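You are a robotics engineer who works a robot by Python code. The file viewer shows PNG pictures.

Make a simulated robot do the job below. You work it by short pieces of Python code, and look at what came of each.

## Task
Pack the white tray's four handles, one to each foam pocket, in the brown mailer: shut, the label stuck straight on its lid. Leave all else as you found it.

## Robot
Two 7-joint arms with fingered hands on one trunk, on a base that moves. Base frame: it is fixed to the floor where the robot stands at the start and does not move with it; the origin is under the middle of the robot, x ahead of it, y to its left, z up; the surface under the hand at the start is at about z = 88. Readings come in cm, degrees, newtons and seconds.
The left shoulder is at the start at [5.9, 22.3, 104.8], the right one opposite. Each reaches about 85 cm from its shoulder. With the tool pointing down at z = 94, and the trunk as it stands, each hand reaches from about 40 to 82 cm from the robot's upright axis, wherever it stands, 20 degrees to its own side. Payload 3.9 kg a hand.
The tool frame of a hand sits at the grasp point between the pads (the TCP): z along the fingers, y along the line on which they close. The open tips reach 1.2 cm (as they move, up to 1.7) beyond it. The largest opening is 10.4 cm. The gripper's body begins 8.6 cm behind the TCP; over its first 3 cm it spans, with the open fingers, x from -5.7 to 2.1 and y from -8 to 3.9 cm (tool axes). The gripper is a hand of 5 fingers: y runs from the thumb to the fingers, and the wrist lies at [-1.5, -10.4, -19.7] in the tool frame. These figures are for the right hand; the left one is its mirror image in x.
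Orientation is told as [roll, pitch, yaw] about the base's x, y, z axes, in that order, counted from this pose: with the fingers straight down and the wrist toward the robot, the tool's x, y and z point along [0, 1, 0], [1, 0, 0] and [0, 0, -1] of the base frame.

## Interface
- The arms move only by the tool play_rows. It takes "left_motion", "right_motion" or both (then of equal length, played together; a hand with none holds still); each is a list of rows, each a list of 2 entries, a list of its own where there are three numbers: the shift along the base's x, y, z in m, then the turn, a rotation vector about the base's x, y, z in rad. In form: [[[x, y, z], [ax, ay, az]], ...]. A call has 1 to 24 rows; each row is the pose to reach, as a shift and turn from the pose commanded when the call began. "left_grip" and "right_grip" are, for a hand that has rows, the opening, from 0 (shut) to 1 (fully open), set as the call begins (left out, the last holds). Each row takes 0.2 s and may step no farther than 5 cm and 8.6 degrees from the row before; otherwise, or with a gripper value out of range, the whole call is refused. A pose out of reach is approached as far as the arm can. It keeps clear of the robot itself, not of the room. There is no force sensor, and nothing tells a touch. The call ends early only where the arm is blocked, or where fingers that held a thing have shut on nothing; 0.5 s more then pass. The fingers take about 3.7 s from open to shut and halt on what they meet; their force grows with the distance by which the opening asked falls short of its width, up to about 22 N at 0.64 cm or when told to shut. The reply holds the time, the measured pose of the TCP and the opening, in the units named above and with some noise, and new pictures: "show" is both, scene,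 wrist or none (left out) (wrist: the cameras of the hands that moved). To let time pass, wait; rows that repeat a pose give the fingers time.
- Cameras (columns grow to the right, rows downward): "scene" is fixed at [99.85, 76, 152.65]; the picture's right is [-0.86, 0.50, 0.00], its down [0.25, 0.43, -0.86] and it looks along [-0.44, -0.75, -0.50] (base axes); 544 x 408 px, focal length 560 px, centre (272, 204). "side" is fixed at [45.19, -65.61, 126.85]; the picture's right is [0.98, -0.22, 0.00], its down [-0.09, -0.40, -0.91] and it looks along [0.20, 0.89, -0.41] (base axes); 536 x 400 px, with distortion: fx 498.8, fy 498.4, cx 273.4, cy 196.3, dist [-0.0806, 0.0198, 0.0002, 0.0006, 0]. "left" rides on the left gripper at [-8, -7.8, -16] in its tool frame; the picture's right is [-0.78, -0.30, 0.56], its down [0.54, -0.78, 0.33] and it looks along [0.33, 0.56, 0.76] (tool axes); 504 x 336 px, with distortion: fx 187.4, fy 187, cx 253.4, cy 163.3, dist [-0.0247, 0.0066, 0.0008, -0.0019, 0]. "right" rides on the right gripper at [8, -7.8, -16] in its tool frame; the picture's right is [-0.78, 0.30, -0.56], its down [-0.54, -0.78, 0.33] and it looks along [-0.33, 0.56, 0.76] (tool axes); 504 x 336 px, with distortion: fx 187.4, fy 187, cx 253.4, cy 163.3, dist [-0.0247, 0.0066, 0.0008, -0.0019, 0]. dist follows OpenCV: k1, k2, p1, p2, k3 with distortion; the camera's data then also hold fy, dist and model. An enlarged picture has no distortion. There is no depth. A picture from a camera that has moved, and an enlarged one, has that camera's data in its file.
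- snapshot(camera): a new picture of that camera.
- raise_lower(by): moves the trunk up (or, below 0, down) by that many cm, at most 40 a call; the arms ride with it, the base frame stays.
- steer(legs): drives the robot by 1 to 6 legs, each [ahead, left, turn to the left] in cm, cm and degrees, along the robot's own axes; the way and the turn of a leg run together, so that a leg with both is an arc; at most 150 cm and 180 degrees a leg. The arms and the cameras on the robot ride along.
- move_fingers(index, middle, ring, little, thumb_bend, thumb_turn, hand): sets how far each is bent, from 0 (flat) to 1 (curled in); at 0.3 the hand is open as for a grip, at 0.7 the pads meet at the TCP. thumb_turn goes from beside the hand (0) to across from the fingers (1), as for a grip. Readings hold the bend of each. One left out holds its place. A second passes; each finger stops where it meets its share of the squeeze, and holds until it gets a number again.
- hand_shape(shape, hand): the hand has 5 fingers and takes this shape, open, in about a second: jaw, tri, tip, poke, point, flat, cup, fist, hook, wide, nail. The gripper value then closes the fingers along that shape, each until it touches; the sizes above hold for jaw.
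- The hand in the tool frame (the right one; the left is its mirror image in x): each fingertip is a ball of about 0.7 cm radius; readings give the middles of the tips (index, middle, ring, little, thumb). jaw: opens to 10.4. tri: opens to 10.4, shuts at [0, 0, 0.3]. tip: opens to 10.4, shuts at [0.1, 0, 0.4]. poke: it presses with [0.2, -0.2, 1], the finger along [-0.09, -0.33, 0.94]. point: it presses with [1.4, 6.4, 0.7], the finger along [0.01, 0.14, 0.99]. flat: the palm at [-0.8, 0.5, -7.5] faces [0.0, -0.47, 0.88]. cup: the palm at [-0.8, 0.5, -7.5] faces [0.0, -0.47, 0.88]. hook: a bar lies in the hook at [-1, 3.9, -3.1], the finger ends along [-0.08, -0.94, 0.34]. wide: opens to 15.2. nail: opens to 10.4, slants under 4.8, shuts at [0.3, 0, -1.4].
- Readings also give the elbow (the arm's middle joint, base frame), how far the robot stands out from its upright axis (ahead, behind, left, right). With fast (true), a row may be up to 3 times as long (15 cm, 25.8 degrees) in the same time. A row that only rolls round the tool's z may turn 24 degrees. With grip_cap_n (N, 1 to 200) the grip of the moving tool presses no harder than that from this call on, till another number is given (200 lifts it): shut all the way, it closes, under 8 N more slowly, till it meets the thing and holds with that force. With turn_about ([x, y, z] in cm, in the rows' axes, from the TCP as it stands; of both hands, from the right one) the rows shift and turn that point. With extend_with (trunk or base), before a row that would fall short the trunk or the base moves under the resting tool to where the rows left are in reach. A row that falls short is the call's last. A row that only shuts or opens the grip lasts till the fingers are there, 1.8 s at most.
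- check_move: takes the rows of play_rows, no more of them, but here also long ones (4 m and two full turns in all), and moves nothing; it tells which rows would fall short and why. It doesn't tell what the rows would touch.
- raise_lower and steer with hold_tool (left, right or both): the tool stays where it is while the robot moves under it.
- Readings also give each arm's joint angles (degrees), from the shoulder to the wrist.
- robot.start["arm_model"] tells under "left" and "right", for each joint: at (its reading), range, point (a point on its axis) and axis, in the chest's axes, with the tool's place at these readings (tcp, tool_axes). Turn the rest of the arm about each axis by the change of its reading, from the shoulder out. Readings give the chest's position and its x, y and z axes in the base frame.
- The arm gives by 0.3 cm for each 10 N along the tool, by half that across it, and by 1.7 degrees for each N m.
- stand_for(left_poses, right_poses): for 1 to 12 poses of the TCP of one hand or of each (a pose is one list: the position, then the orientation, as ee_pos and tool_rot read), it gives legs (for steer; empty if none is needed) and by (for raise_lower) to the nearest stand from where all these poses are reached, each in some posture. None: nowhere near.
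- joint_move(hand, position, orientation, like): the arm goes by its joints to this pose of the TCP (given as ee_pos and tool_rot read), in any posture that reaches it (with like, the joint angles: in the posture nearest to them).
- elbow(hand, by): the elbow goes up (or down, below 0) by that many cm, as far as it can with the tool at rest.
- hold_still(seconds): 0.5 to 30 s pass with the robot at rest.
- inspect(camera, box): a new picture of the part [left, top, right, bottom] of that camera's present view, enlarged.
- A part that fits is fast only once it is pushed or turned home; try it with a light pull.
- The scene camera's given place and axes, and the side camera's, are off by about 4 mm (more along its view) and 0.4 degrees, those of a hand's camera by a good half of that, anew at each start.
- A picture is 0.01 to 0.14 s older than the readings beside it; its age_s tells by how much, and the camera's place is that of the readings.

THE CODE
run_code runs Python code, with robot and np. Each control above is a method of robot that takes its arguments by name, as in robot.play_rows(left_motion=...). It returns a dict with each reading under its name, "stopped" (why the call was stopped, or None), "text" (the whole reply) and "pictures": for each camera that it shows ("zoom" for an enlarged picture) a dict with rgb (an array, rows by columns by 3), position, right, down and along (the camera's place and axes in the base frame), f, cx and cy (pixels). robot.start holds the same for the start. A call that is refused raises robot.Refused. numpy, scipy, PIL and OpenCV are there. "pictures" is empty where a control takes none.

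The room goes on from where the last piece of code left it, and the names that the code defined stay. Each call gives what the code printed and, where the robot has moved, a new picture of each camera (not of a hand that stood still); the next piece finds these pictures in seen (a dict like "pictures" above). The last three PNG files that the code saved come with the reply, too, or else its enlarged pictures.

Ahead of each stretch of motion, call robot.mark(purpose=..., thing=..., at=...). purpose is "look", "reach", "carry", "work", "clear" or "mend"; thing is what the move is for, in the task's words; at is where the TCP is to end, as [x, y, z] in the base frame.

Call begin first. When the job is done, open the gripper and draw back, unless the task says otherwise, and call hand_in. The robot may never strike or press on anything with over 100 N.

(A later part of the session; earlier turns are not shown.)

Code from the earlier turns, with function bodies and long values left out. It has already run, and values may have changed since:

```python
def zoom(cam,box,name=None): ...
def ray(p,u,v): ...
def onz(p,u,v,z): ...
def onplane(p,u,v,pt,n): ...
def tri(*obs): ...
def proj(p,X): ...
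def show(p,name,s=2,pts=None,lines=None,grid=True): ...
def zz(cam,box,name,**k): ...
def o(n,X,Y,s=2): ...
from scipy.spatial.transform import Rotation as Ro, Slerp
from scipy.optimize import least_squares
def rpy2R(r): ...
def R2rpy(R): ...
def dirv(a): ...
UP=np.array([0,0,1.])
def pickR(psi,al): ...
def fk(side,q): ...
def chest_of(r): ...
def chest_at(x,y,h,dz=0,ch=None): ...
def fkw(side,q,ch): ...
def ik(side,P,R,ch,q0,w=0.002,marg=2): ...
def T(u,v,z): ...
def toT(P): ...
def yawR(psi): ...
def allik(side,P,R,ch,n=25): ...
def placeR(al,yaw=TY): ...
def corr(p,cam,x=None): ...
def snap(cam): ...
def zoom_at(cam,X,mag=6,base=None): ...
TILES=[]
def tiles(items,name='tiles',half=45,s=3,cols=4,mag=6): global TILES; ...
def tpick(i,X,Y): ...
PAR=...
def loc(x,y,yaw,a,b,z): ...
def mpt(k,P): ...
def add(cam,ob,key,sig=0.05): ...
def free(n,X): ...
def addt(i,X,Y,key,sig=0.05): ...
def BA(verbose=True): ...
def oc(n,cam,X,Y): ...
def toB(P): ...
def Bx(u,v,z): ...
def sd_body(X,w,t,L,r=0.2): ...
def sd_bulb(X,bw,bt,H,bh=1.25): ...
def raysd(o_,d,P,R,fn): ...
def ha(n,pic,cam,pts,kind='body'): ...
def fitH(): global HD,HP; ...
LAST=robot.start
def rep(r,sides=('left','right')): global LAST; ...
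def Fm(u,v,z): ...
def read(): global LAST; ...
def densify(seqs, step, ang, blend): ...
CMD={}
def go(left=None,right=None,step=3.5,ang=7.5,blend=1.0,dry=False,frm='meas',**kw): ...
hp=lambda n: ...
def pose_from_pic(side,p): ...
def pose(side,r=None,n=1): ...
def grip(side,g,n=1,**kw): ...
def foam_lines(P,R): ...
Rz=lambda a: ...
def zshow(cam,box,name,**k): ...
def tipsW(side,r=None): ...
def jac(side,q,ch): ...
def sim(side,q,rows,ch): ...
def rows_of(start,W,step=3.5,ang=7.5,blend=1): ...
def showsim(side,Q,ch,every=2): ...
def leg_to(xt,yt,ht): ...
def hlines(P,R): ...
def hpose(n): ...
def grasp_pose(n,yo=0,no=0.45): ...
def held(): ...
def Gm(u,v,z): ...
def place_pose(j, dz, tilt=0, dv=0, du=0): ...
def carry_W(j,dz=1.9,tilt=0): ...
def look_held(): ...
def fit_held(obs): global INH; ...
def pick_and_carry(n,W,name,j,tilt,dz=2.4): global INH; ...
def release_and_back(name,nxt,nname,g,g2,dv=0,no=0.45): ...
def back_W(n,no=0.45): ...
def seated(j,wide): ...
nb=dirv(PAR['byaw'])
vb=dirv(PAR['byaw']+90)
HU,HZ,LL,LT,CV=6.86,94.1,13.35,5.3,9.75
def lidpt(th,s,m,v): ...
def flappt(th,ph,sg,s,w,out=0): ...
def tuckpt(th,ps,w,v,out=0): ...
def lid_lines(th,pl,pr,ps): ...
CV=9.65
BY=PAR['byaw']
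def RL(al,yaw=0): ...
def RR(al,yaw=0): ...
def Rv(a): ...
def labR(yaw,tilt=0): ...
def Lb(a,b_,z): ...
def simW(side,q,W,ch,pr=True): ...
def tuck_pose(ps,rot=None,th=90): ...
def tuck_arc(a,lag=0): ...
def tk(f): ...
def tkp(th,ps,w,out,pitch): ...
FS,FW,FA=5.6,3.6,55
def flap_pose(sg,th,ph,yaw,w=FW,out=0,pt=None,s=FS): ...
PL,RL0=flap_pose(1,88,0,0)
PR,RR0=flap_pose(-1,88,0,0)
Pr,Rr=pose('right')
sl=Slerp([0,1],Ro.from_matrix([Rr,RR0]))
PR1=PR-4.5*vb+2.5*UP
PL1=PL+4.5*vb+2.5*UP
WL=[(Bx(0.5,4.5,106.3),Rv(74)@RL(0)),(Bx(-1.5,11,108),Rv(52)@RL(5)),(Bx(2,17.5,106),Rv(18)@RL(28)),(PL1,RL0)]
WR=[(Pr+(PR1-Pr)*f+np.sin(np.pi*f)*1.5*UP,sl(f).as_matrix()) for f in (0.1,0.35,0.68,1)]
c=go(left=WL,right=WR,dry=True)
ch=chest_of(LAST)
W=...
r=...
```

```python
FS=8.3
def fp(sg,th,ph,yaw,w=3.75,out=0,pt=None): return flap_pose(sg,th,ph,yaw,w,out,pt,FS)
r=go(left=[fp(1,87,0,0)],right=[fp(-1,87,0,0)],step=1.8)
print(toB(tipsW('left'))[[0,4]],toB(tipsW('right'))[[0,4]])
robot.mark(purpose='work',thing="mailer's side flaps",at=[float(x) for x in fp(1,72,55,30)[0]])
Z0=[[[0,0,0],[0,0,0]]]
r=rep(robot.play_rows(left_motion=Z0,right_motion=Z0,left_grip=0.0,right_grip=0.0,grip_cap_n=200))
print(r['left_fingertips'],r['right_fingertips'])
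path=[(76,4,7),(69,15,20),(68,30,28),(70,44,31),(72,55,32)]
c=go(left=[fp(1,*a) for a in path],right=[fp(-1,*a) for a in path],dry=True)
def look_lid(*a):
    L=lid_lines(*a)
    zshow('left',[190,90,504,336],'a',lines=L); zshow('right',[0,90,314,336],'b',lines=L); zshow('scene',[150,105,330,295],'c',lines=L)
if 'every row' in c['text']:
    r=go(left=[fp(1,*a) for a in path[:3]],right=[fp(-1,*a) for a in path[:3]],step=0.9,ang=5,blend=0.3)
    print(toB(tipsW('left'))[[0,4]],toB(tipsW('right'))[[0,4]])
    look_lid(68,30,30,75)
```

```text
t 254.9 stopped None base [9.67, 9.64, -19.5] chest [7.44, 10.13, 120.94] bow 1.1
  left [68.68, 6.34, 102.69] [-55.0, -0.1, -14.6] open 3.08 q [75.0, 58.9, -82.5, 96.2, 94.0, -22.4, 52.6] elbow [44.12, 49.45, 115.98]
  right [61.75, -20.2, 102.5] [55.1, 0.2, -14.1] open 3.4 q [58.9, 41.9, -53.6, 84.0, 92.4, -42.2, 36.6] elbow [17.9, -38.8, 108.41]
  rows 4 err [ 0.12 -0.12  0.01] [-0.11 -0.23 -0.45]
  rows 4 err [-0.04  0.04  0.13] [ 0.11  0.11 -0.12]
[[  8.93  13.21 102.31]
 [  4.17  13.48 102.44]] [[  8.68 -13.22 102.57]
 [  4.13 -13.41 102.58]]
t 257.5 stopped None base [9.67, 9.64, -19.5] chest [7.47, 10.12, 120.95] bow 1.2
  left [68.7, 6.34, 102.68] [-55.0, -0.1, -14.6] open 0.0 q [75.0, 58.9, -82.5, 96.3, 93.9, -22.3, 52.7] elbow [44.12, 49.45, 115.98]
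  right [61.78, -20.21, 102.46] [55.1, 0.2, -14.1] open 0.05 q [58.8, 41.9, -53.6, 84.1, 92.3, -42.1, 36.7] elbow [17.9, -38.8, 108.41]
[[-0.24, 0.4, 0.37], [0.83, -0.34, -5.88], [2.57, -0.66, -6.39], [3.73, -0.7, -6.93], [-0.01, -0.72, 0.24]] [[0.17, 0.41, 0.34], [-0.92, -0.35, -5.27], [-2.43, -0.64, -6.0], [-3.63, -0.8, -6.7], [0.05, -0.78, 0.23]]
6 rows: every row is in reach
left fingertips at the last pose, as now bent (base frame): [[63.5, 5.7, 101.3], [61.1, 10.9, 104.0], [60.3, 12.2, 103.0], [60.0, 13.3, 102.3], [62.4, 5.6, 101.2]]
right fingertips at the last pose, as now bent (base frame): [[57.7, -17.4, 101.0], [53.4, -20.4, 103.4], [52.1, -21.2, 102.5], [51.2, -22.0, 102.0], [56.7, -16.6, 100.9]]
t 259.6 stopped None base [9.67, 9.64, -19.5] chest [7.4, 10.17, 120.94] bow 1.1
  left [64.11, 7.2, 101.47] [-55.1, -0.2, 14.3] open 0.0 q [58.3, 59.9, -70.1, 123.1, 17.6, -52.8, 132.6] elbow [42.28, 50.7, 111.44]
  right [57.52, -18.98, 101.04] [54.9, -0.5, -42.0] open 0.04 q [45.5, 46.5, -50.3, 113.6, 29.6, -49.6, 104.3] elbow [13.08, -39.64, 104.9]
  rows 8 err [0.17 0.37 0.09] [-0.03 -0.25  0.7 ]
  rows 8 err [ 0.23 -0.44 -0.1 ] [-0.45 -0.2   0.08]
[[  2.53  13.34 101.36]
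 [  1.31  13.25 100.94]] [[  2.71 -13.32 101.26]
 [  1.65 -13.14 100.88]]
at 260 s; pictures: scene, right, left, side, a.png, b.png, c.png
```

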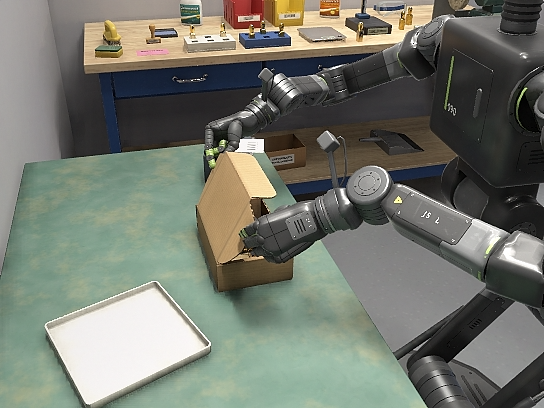

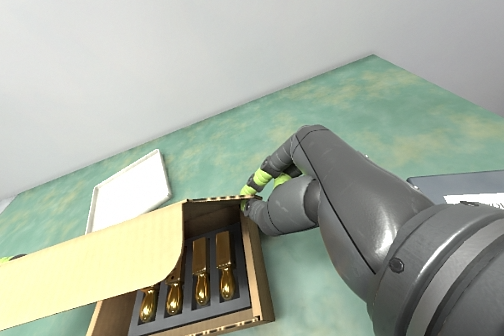

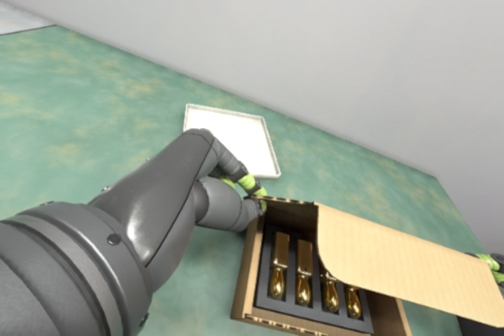

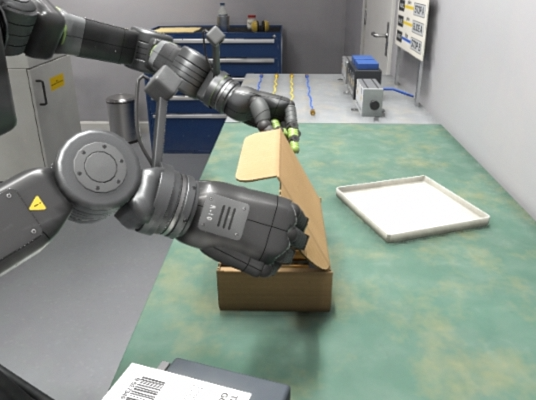

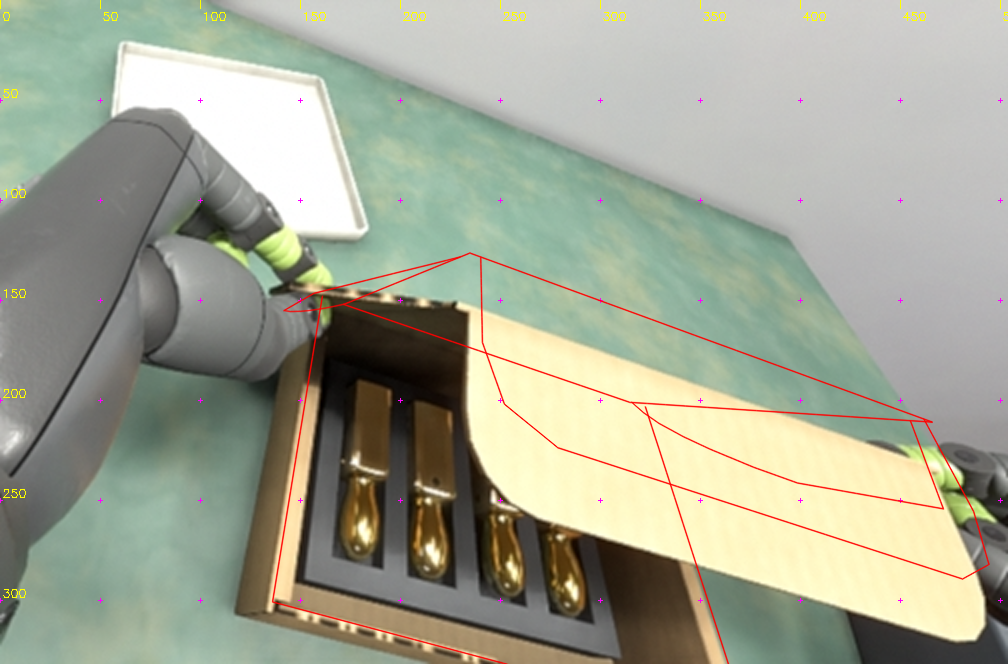

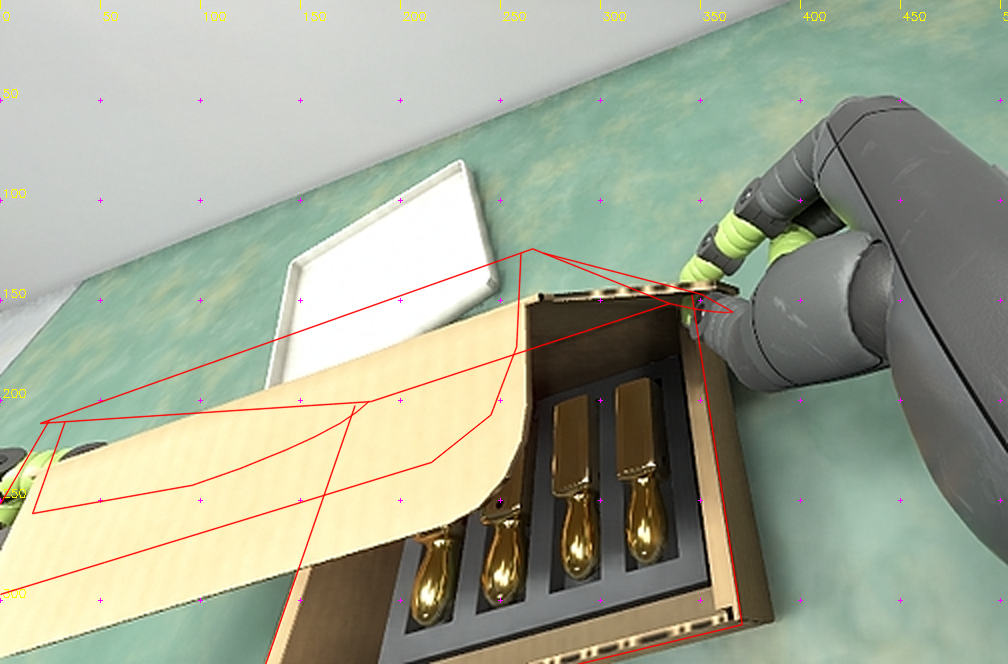

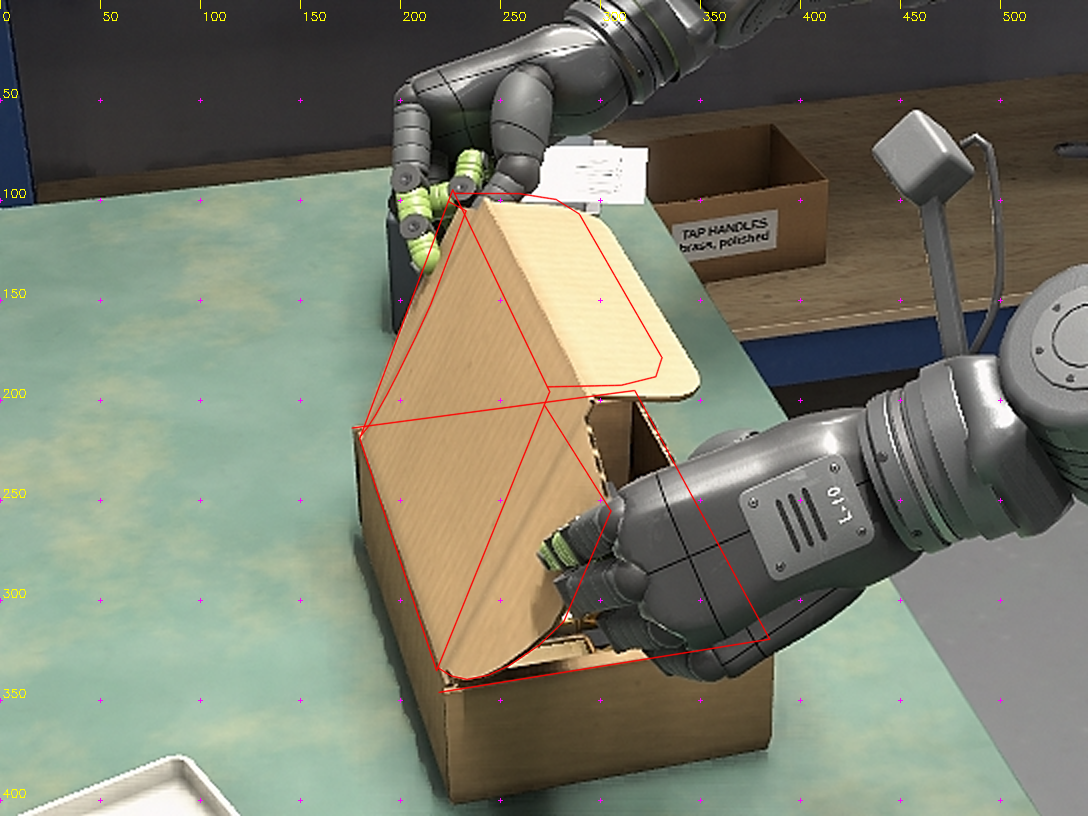

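```python
path=[(68,38,34),(69,46,38)]
r=go(left=[fp(1,*a) for a in path],right=[fp(-1,*a) for a in path],step=0.4,ang=4,blend=0.3,frm='cmd')
print(toB(tipsW('left'))[[0,4]],toB(tipsW('right'))[[0,4]])
look_lid(69,46,46,75)
```

```text
t 261.0 stopped None base [9.67, 9.64, -19.5] chest [7.41, 10.19, 120.93] bow 1.1
  left [63.3, 7.0, 101.27] [-55.1, 0.1, 24.8] open 0.0 q [56.0, 54.1, -69.1, 126.8, 10.4, -70.1, 140.4] elbow [43.25, 48.27, 109.61]
  right [57.02, -18.22, 100.96] [55.0, -0.3, -52.4] open 0.04 q [41.7, 41.3, -48.6, 118.8, 15.3, -63.2, 115.2] elbow [13.43, -37.52, 102.42]
  rows 4 err [0.18 0.5  0.22] [-0.09 -0.05  1.08]
  rows 4 err [-0.03 -0.5   0.03] [-0.41 -0.2  -0.2 ]
[[  1.94  12.9  101.19]
 [  0.9   12.52 101.12]] [[  1.85 -12.95 101.01]
 [  0.75 -12.44 100.79]]
at 261 s; pictures: scene, right, left, side, a.png, b.png, c.png
```

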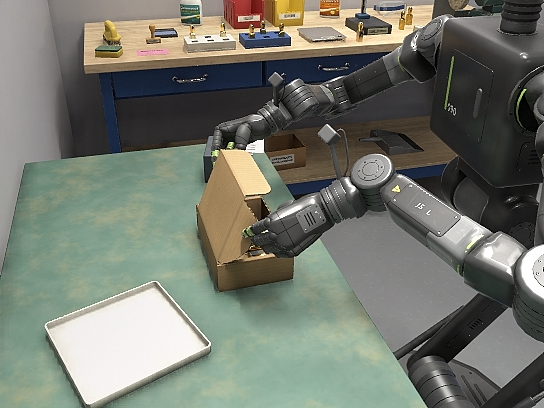

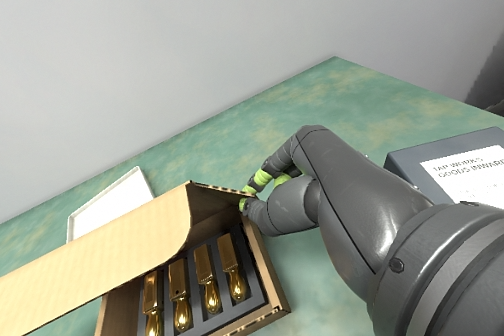

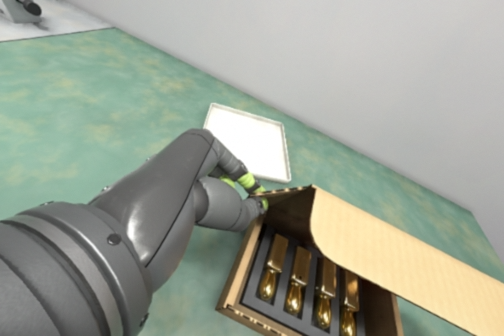

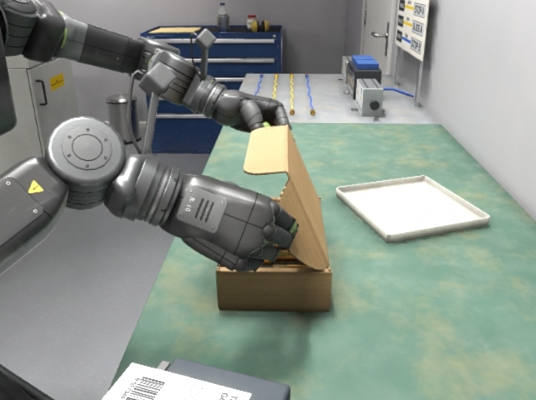

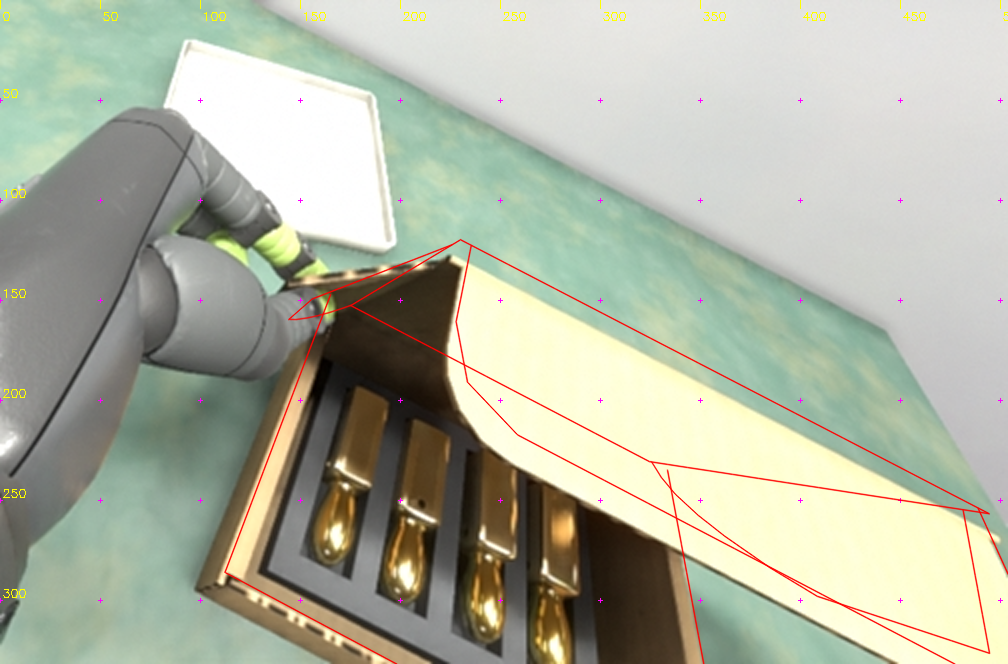

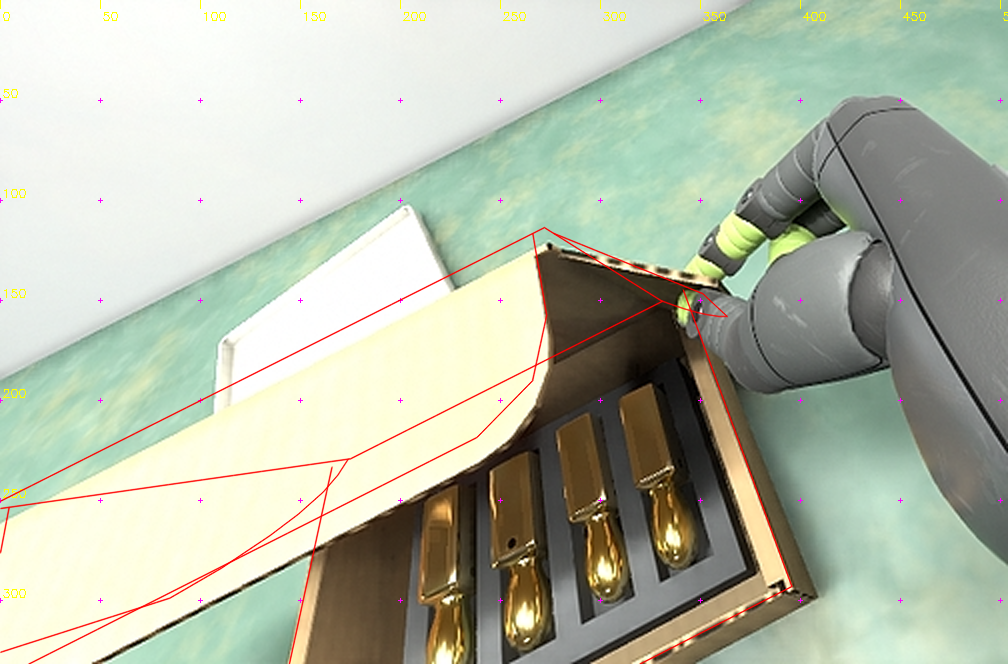

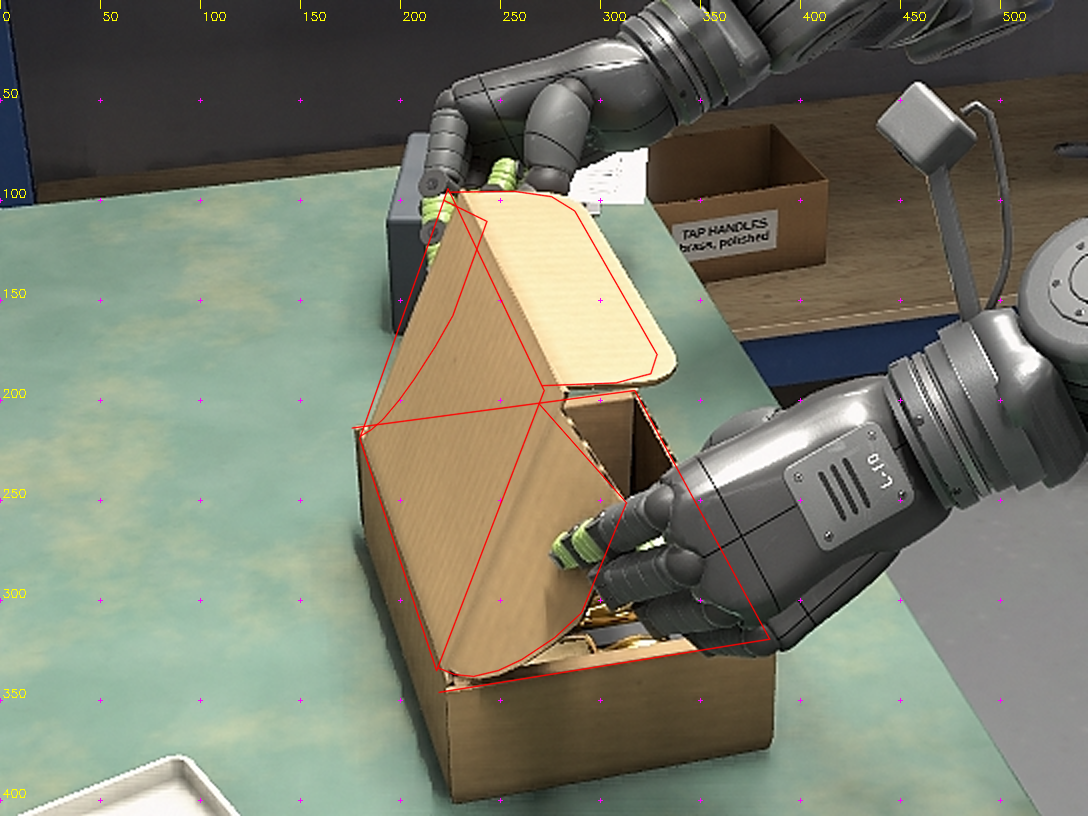

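```python
PAR['bx']-=0.25*nb[0]; PAR['by']-=0.25*nb[1]
path=[(70,56,40),(70,67,41)]
r=go(left=[fp(1,*a) for a in path],right=[fp(-1,*a) for a in path],step=0.5,ang=4,blend=0.3,frm='cmd')
print(toB(tipsW('left'))[[0,4]],toB(tipsW('right'))[[0,4]])
look_lid(69,60,60,75)
```

```text
t 262.6 stopped None base [9.67, 9.64, -19.5] chest [7.36, 10.2, 120.65] bow 1.1
  left [62.35, 6.19, 101.24] [-55.2, -0.5, 28.3] open 0.0 q [56.4, 50.4, -70.6, 128.1, 7.2, -78.0, 143.1] elbow [43.92, 46.34, 108.36]
  right [56.52, -16.91, 100.91] [54.9, -0.6, -55.6] open 0.04 q [40.7, 38.2, -49.2, 120.9, 9.9, -69.2, 118.2] elbow [14.12, -36.21, 101.01]
  rows 4 err [0.44 0.61 0.44] [ 0.12 -0.67  1.53]
  rows 4 err [ 0.06 -0.64  0.11] [-0.6  -0.41 -0.52]
[[  1.65  12.08 101.08]
 [  0.57  11.26 101.34]] [[  1.38 -11.94 100.94]
 [  0.45 -11.13 101.12]]
at 263 s; pictures: scene, right, left, side, a.png, b.png, c.png
```

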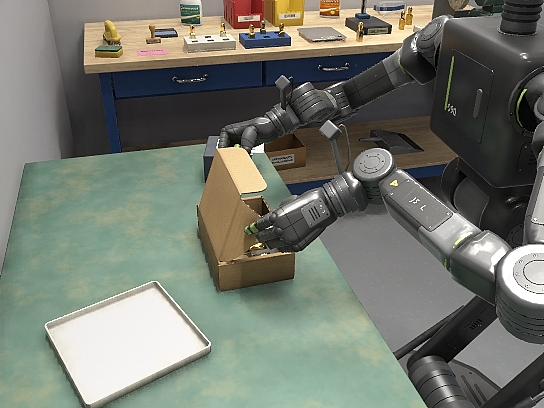

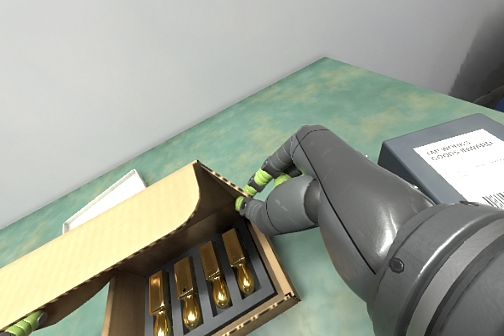

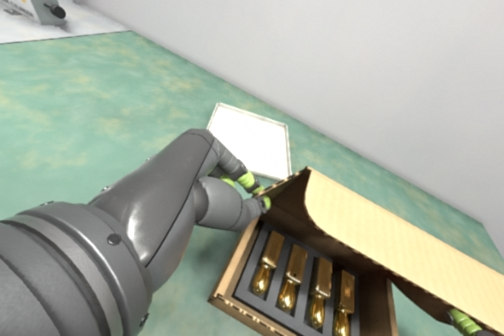

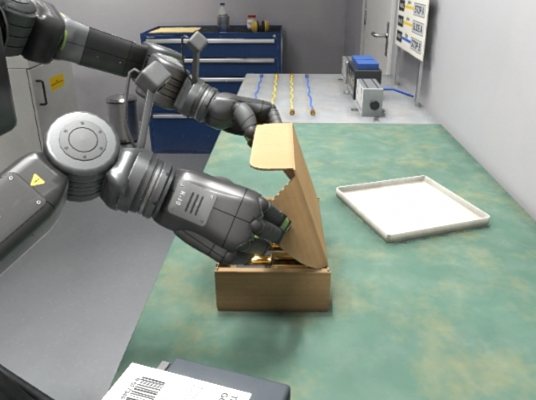

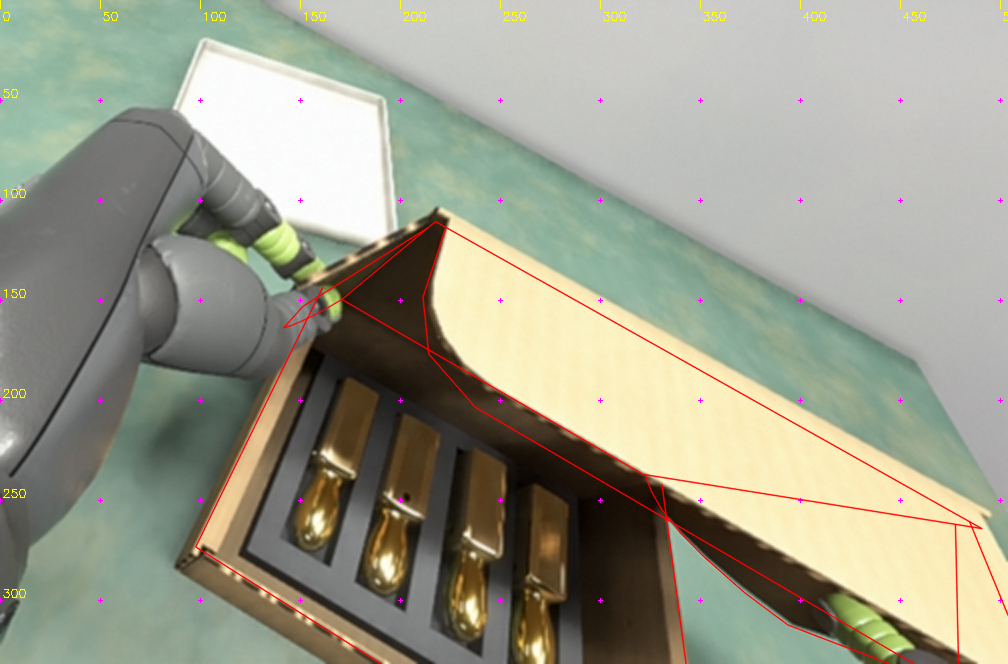

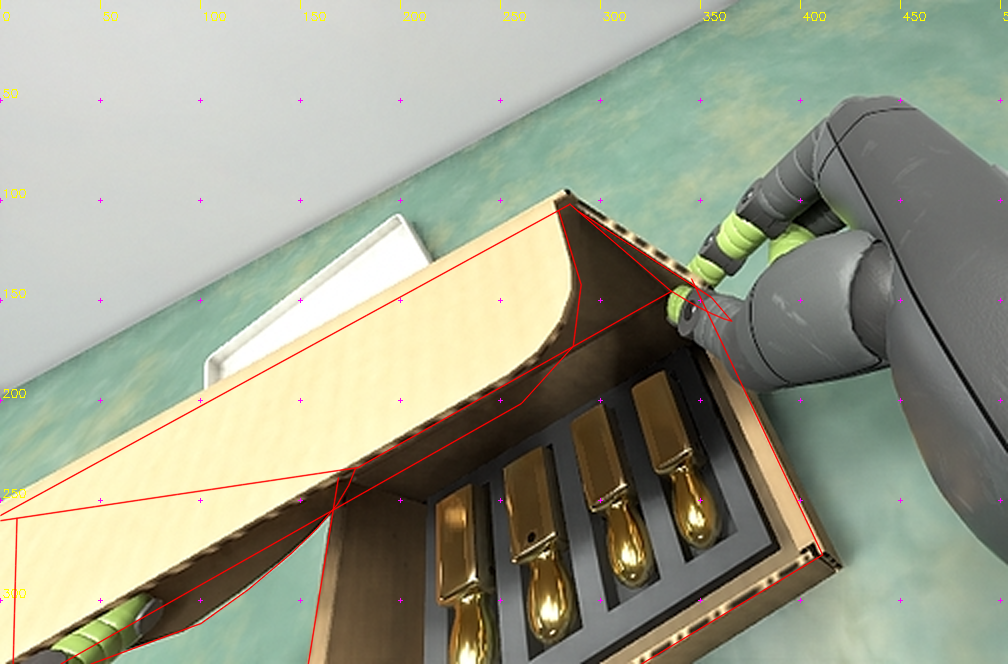

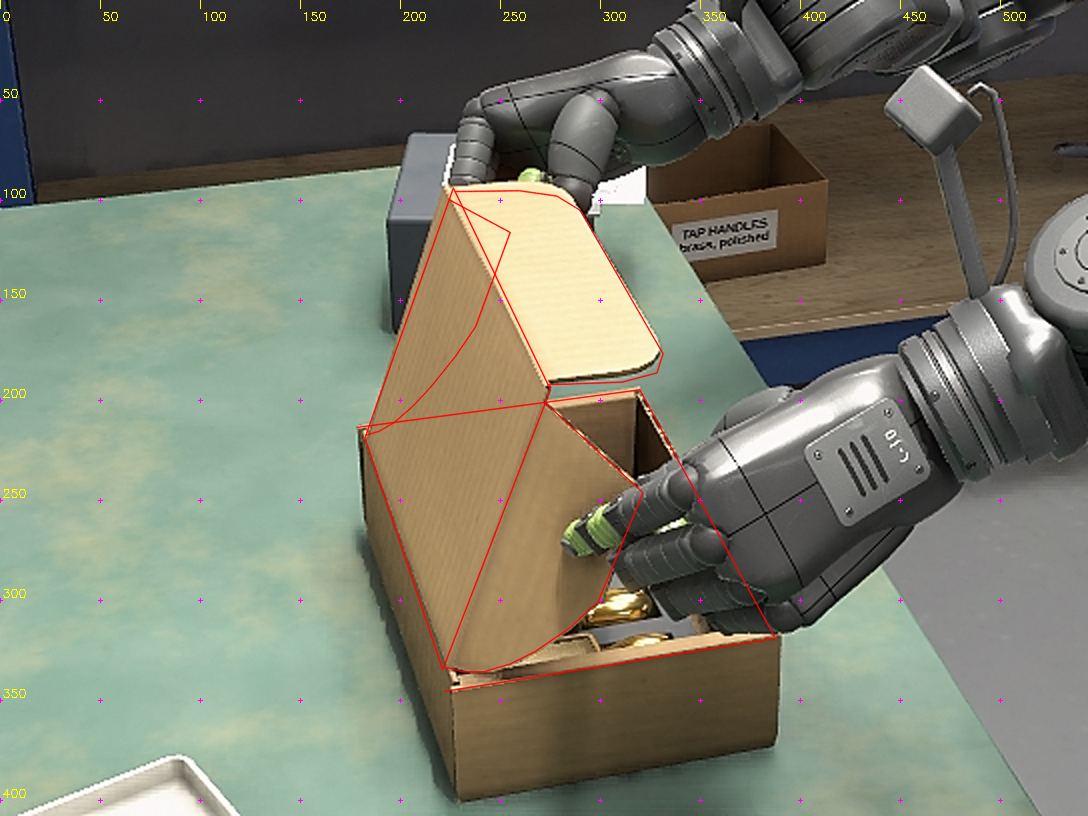

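```python
r=rep(robot.move_fingers(hand='left',thumb_bend=0.42),['left'])
r=rep(robot.move_fingers(hand='right',thumb_bend=0.42))
print(r['left_fingertips'],r['right_fingertips'])
print(toB(tipsW('left'))[[0,4]],toB(tipsW('right'))[[0,4]])
for s in ('left','right'): print(toB(pose(s)[0])-toB(CMD[s][0]))
KS=[('scene',('box','LF','b')),('scene',('box','LB','b')),('scene',('box','LB','o')),('scene',('box','RF','o')),('side',('box','RF','b')),('side',('box','RB','b')),('side',('box','RF','o')),('side',('box','RB','o'))]
tiles([(c,str(k),mpt(k,PAR)) for c,k in KS],half=67,s=2)
L=lid_lines(70,58,58,75)
zshow('left',[190,90,400,290],'a',lines=L,pts=tipsW('left')[[0,4]]); zshow('right',[104,90,314,290],'b',lines=L,pts=tipsW('right')[[0,4]])
```

```text
t 263.7 stopped None base [9.66, 9.64, -19.5] chest [7.33, 10.09, 120.89] bow 1.1
  left [61.85, 5.67, 101.14] [-55.1, 0.2, 27.6] open 3.5 q [56.3, 50.3, -70.5, 128.2, 7.9, -77.4, 143.1] elbow [44.19, 46.22, 108.36]
t 264.8 stopped None base [9.67, 9.65, -19.5] chest [7.4, 10.15, 120.82] bow 1.1
  left [61.92, 5.75, 101.17] [-55.2, 0.3, 27.5] open 3.47 q [56.3, 50.3, -70.5, 128.1, 7.9, -77.4, 143.1] elbow [44.19, 46.22, 108.36]
  right [56.42, -16.58, 100.74] [54.8, 0.0, -54.9] open 3.29 q [40.8, 38.1, -49.3, 120.8, 10.7, -69.0, 117.9] elbow [14.4, -36.07, 100.92]
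[[-0.14, 0.74, 0.58], [0.72, -0.28, -5.86], [2.48, -0.41, -6.51], [3.62, -0.45, -7.15], [0.31, -4.21, 0.34]] [[0.1, 0.64, 0.47], [-0.95, -0.19, -5.79], [-2.53, -0.51, -6.62], [-3.62, -0.6, -7.11], [-0.17, -4.15, 0.24]]
[[  1.39  11.61 100.98]
 [ -2.6    8.65 100.77]] [[  1.52 -11.65 100.76]
 [ -2.33  -8.78 100.65]]
[-0.13  0.22  0.3 ]
[ 0.15 -0.25  0.04]
at 265 s; pictures: scene, right, left, side, tiles.png, a.png, b.png
```

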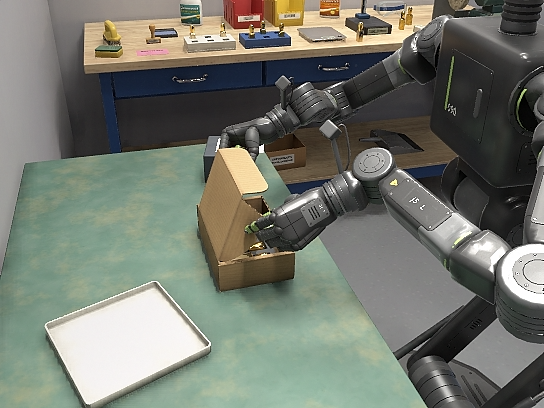

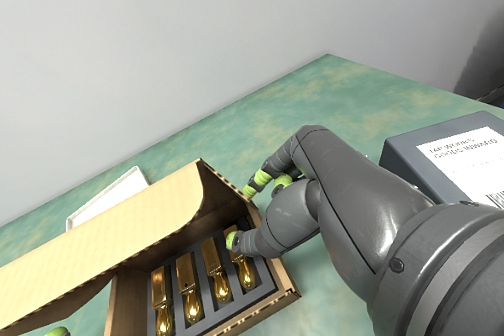

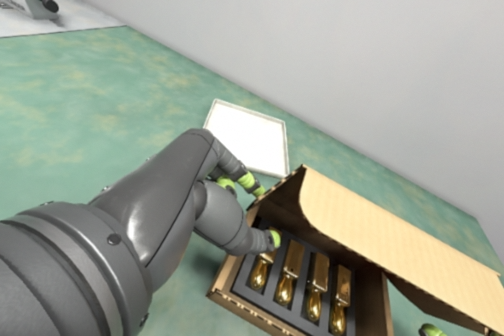

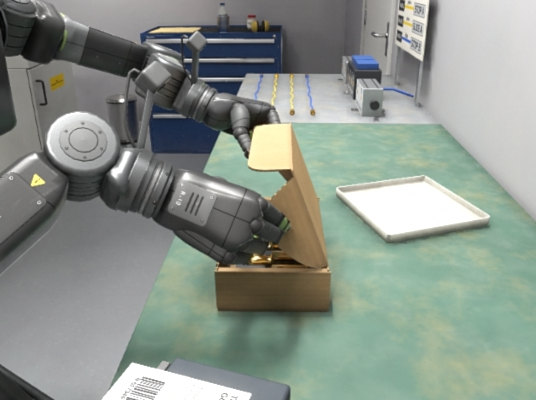

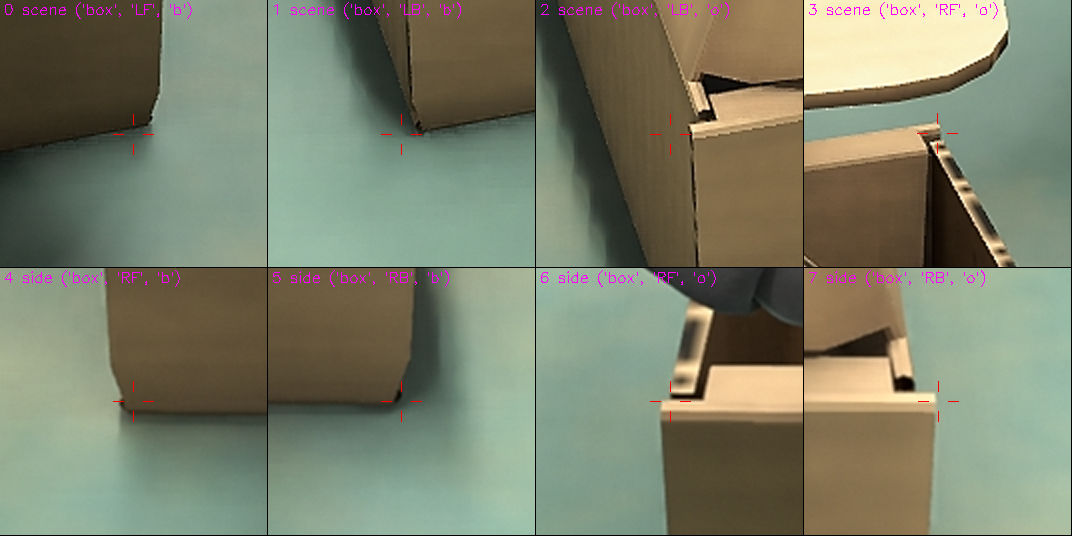

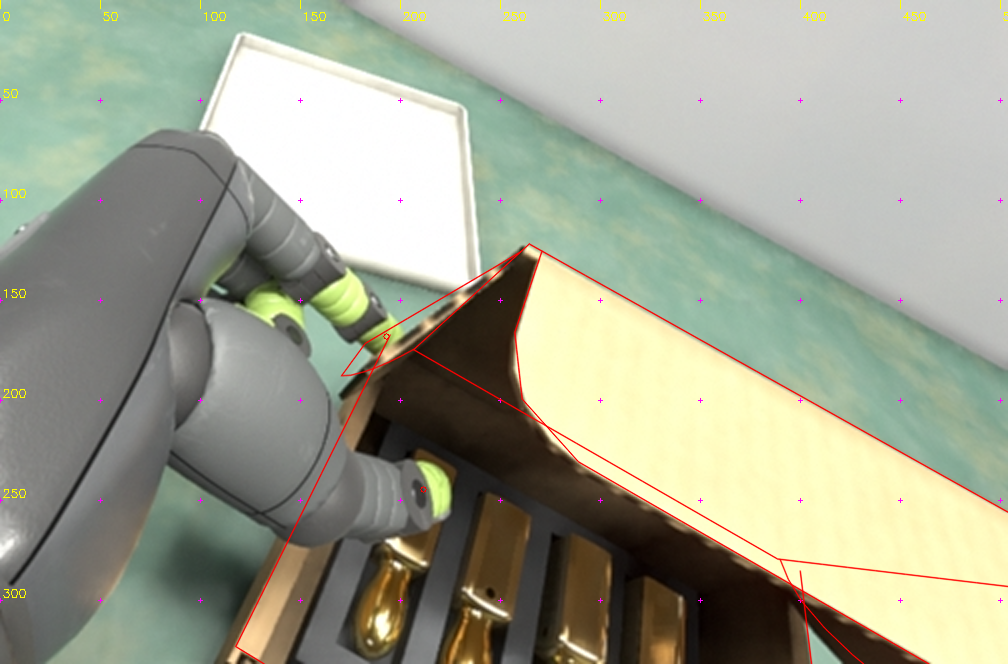

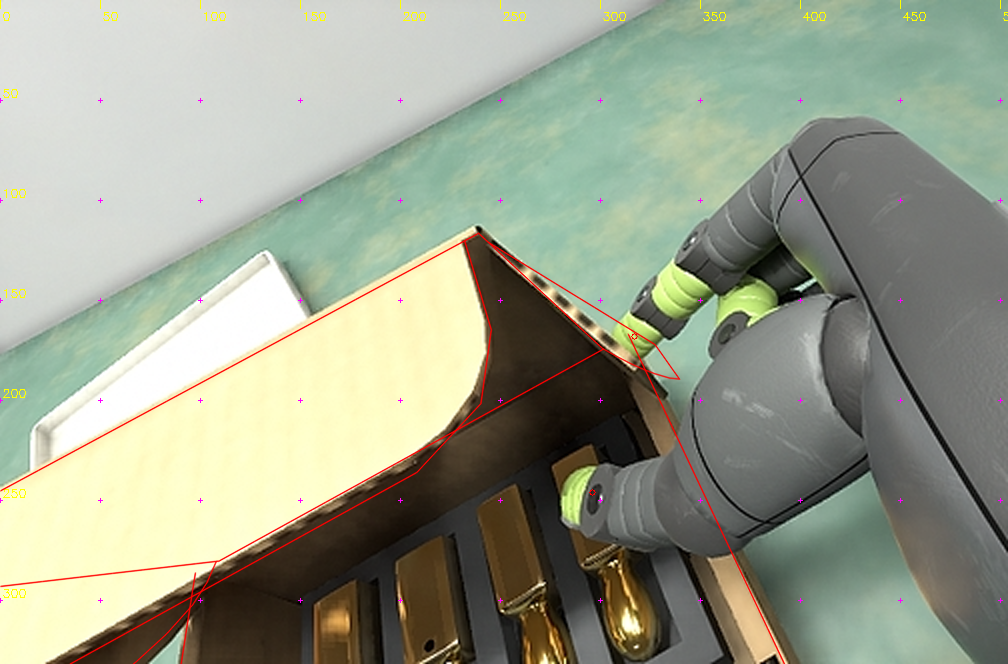

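```python
def fit_box(picks):
    global nb,vb,BY
    ob=[(ray(corr(tpick(i,X,Y)[0],TILES[i]['cam']),*tpick(i,X,Y)[1:]),KS[i][1]) for i,X,Y in picks]
    def f(x):
        P=dict(PAR,bx=x[0],by=x[1],byaw=x[2]); return np.concatenate([np.cross(d,mpt(k,P)-o_) for (o_,d),k in ob])
    s=least_squares(f,[PAR['bx'],PAR['by'],PAR['byaw']]); PAR.update(bx=s.x[0],by=s.x[1],byaw=s.x[2]); BY=s.x[2]; nb=dirv(BY); vb=dirv(BY+90)
    print('box',s.x,np.linalg.norm(s.fun.reshape(-1,3),axis=1))
fit_box([(0,149,123),(1,421,130),(2,690,127),(3,939,125),(4,126,408),(5,395,401),(6,662,406),(7,935,398)])
def flap_coords(X,th,sg):
    u,v,z=toB(X); t=np.radians(th); s=-(u-HU)*np.cos(t)+(z-HZ)*np.sin(t); m=-(u-HU)*np.sin(t)-(z-HZ)*np.cos(t); l=sg*v-CV
    w=np.sqrt(m*m+l*l-0.8**2); return s,w,np.degrees(np.arctan2(m,l)+np.arctan2(0.8,w))
FC={sg:flap_coords(tipsW(s)[0],70.8,sg) for sg,s in ((1,'left'),(-1,'right'))}; print(FC)
PT=np.array([-0.12,0.7,0.5])
def fq(sg,th,ph,yaw,dw,out=0.5,ds=0): return flap_pose(sg,th,ph,yaw,FC[sg][1]+dw,out,PT,FC[sg][0]+ds)
print([toB(fq(sg,70.8,FC[sg][2],41,0,0.8)[0])-toB(pose(s)[0]) for sg,s in ((1,'left'),(-1,'right'))])
path=[(71,77,30,-0.2,0.8),(70,86,16,-0.45,0.8),(69,94,2,-0.7,0.75)]
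robot.mark(purpose='work',thing="mailer's side flaps",at=[float(x) for x in fq(1,*path[-1])[0]])
r=go(left=[fq(1,*a) for a in path],right=[fq(-1,*a) for a in path],step=0.5,ang=5,blend=0.3)
print([flap_coords(tipsW(s)[0],69,sg) for sg,s in ((1,'left'),(-1,'right'))])
print(toB(tipsW('left'))[[0,4]],toB(tipsW('right'))[[0,4]])
look_lid(69,92,92,75)
```

```text
box [ 58.53  -5.17 -13.55] [0.02 0.   0.06 0.06 0.03 0.01 0.05 0.05]
{1: (np.float64(8.197566282397341), np.float64(3.2106373521955893), np.float64(65.9802983549661)), -1: (np.float64(8.026038659694253), np.float64(3.3038214149031644), np.float64(69.08195203059114))}
[array([ 0.08, -0.03, -0.03]), array([-0.07,  0.01,  0.  ])]
t 267.1 stopped None base [9.67, 9.64, -19.5] chest [7.43, 10.1, 120.96] bow 1.1
  left [61.84, 4.66, 100.86] [-54.6, 0.1, -12.4] open 3.33 q [72.9, 62.2, -85.9, 112.4, 52.0, -22.1, 95.7] elbow [43.28, 50.88, 115.86]
  right [56.72, -15.65, 100.59] [54.6, 0.2, -15.2] open 3.19 q [58.3, 49.6, -63.5, 101.1, 79.1, -32.3, 56.7] elbow [14.11, -41.37, 109.2]
  rows 9 err [ 0.04 -0.28 -0.28] [ 0.35 -0.09 -0.6 ]
  rows 9 err [-0.03  0.25 -0.13] [-0.26  0.17  0.32]
[(np.float64(8.007926530949973), np.float64(2.668878534220974), np.float64(101.71169504064657)), (np.float64(8.109992420761284), np.float64(2.8504234583066648), np.float64(99.27516969407598))]
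[[  1.4    9.89 100.58]
 [ -3.28  10.21 100.3 ]] [[  1.21  -9.98 100.62]
 [ -3.44 -10.21 100.43]]
at 267 s; pictures: scene, right, left, side, a.png, b.png, c.png
```

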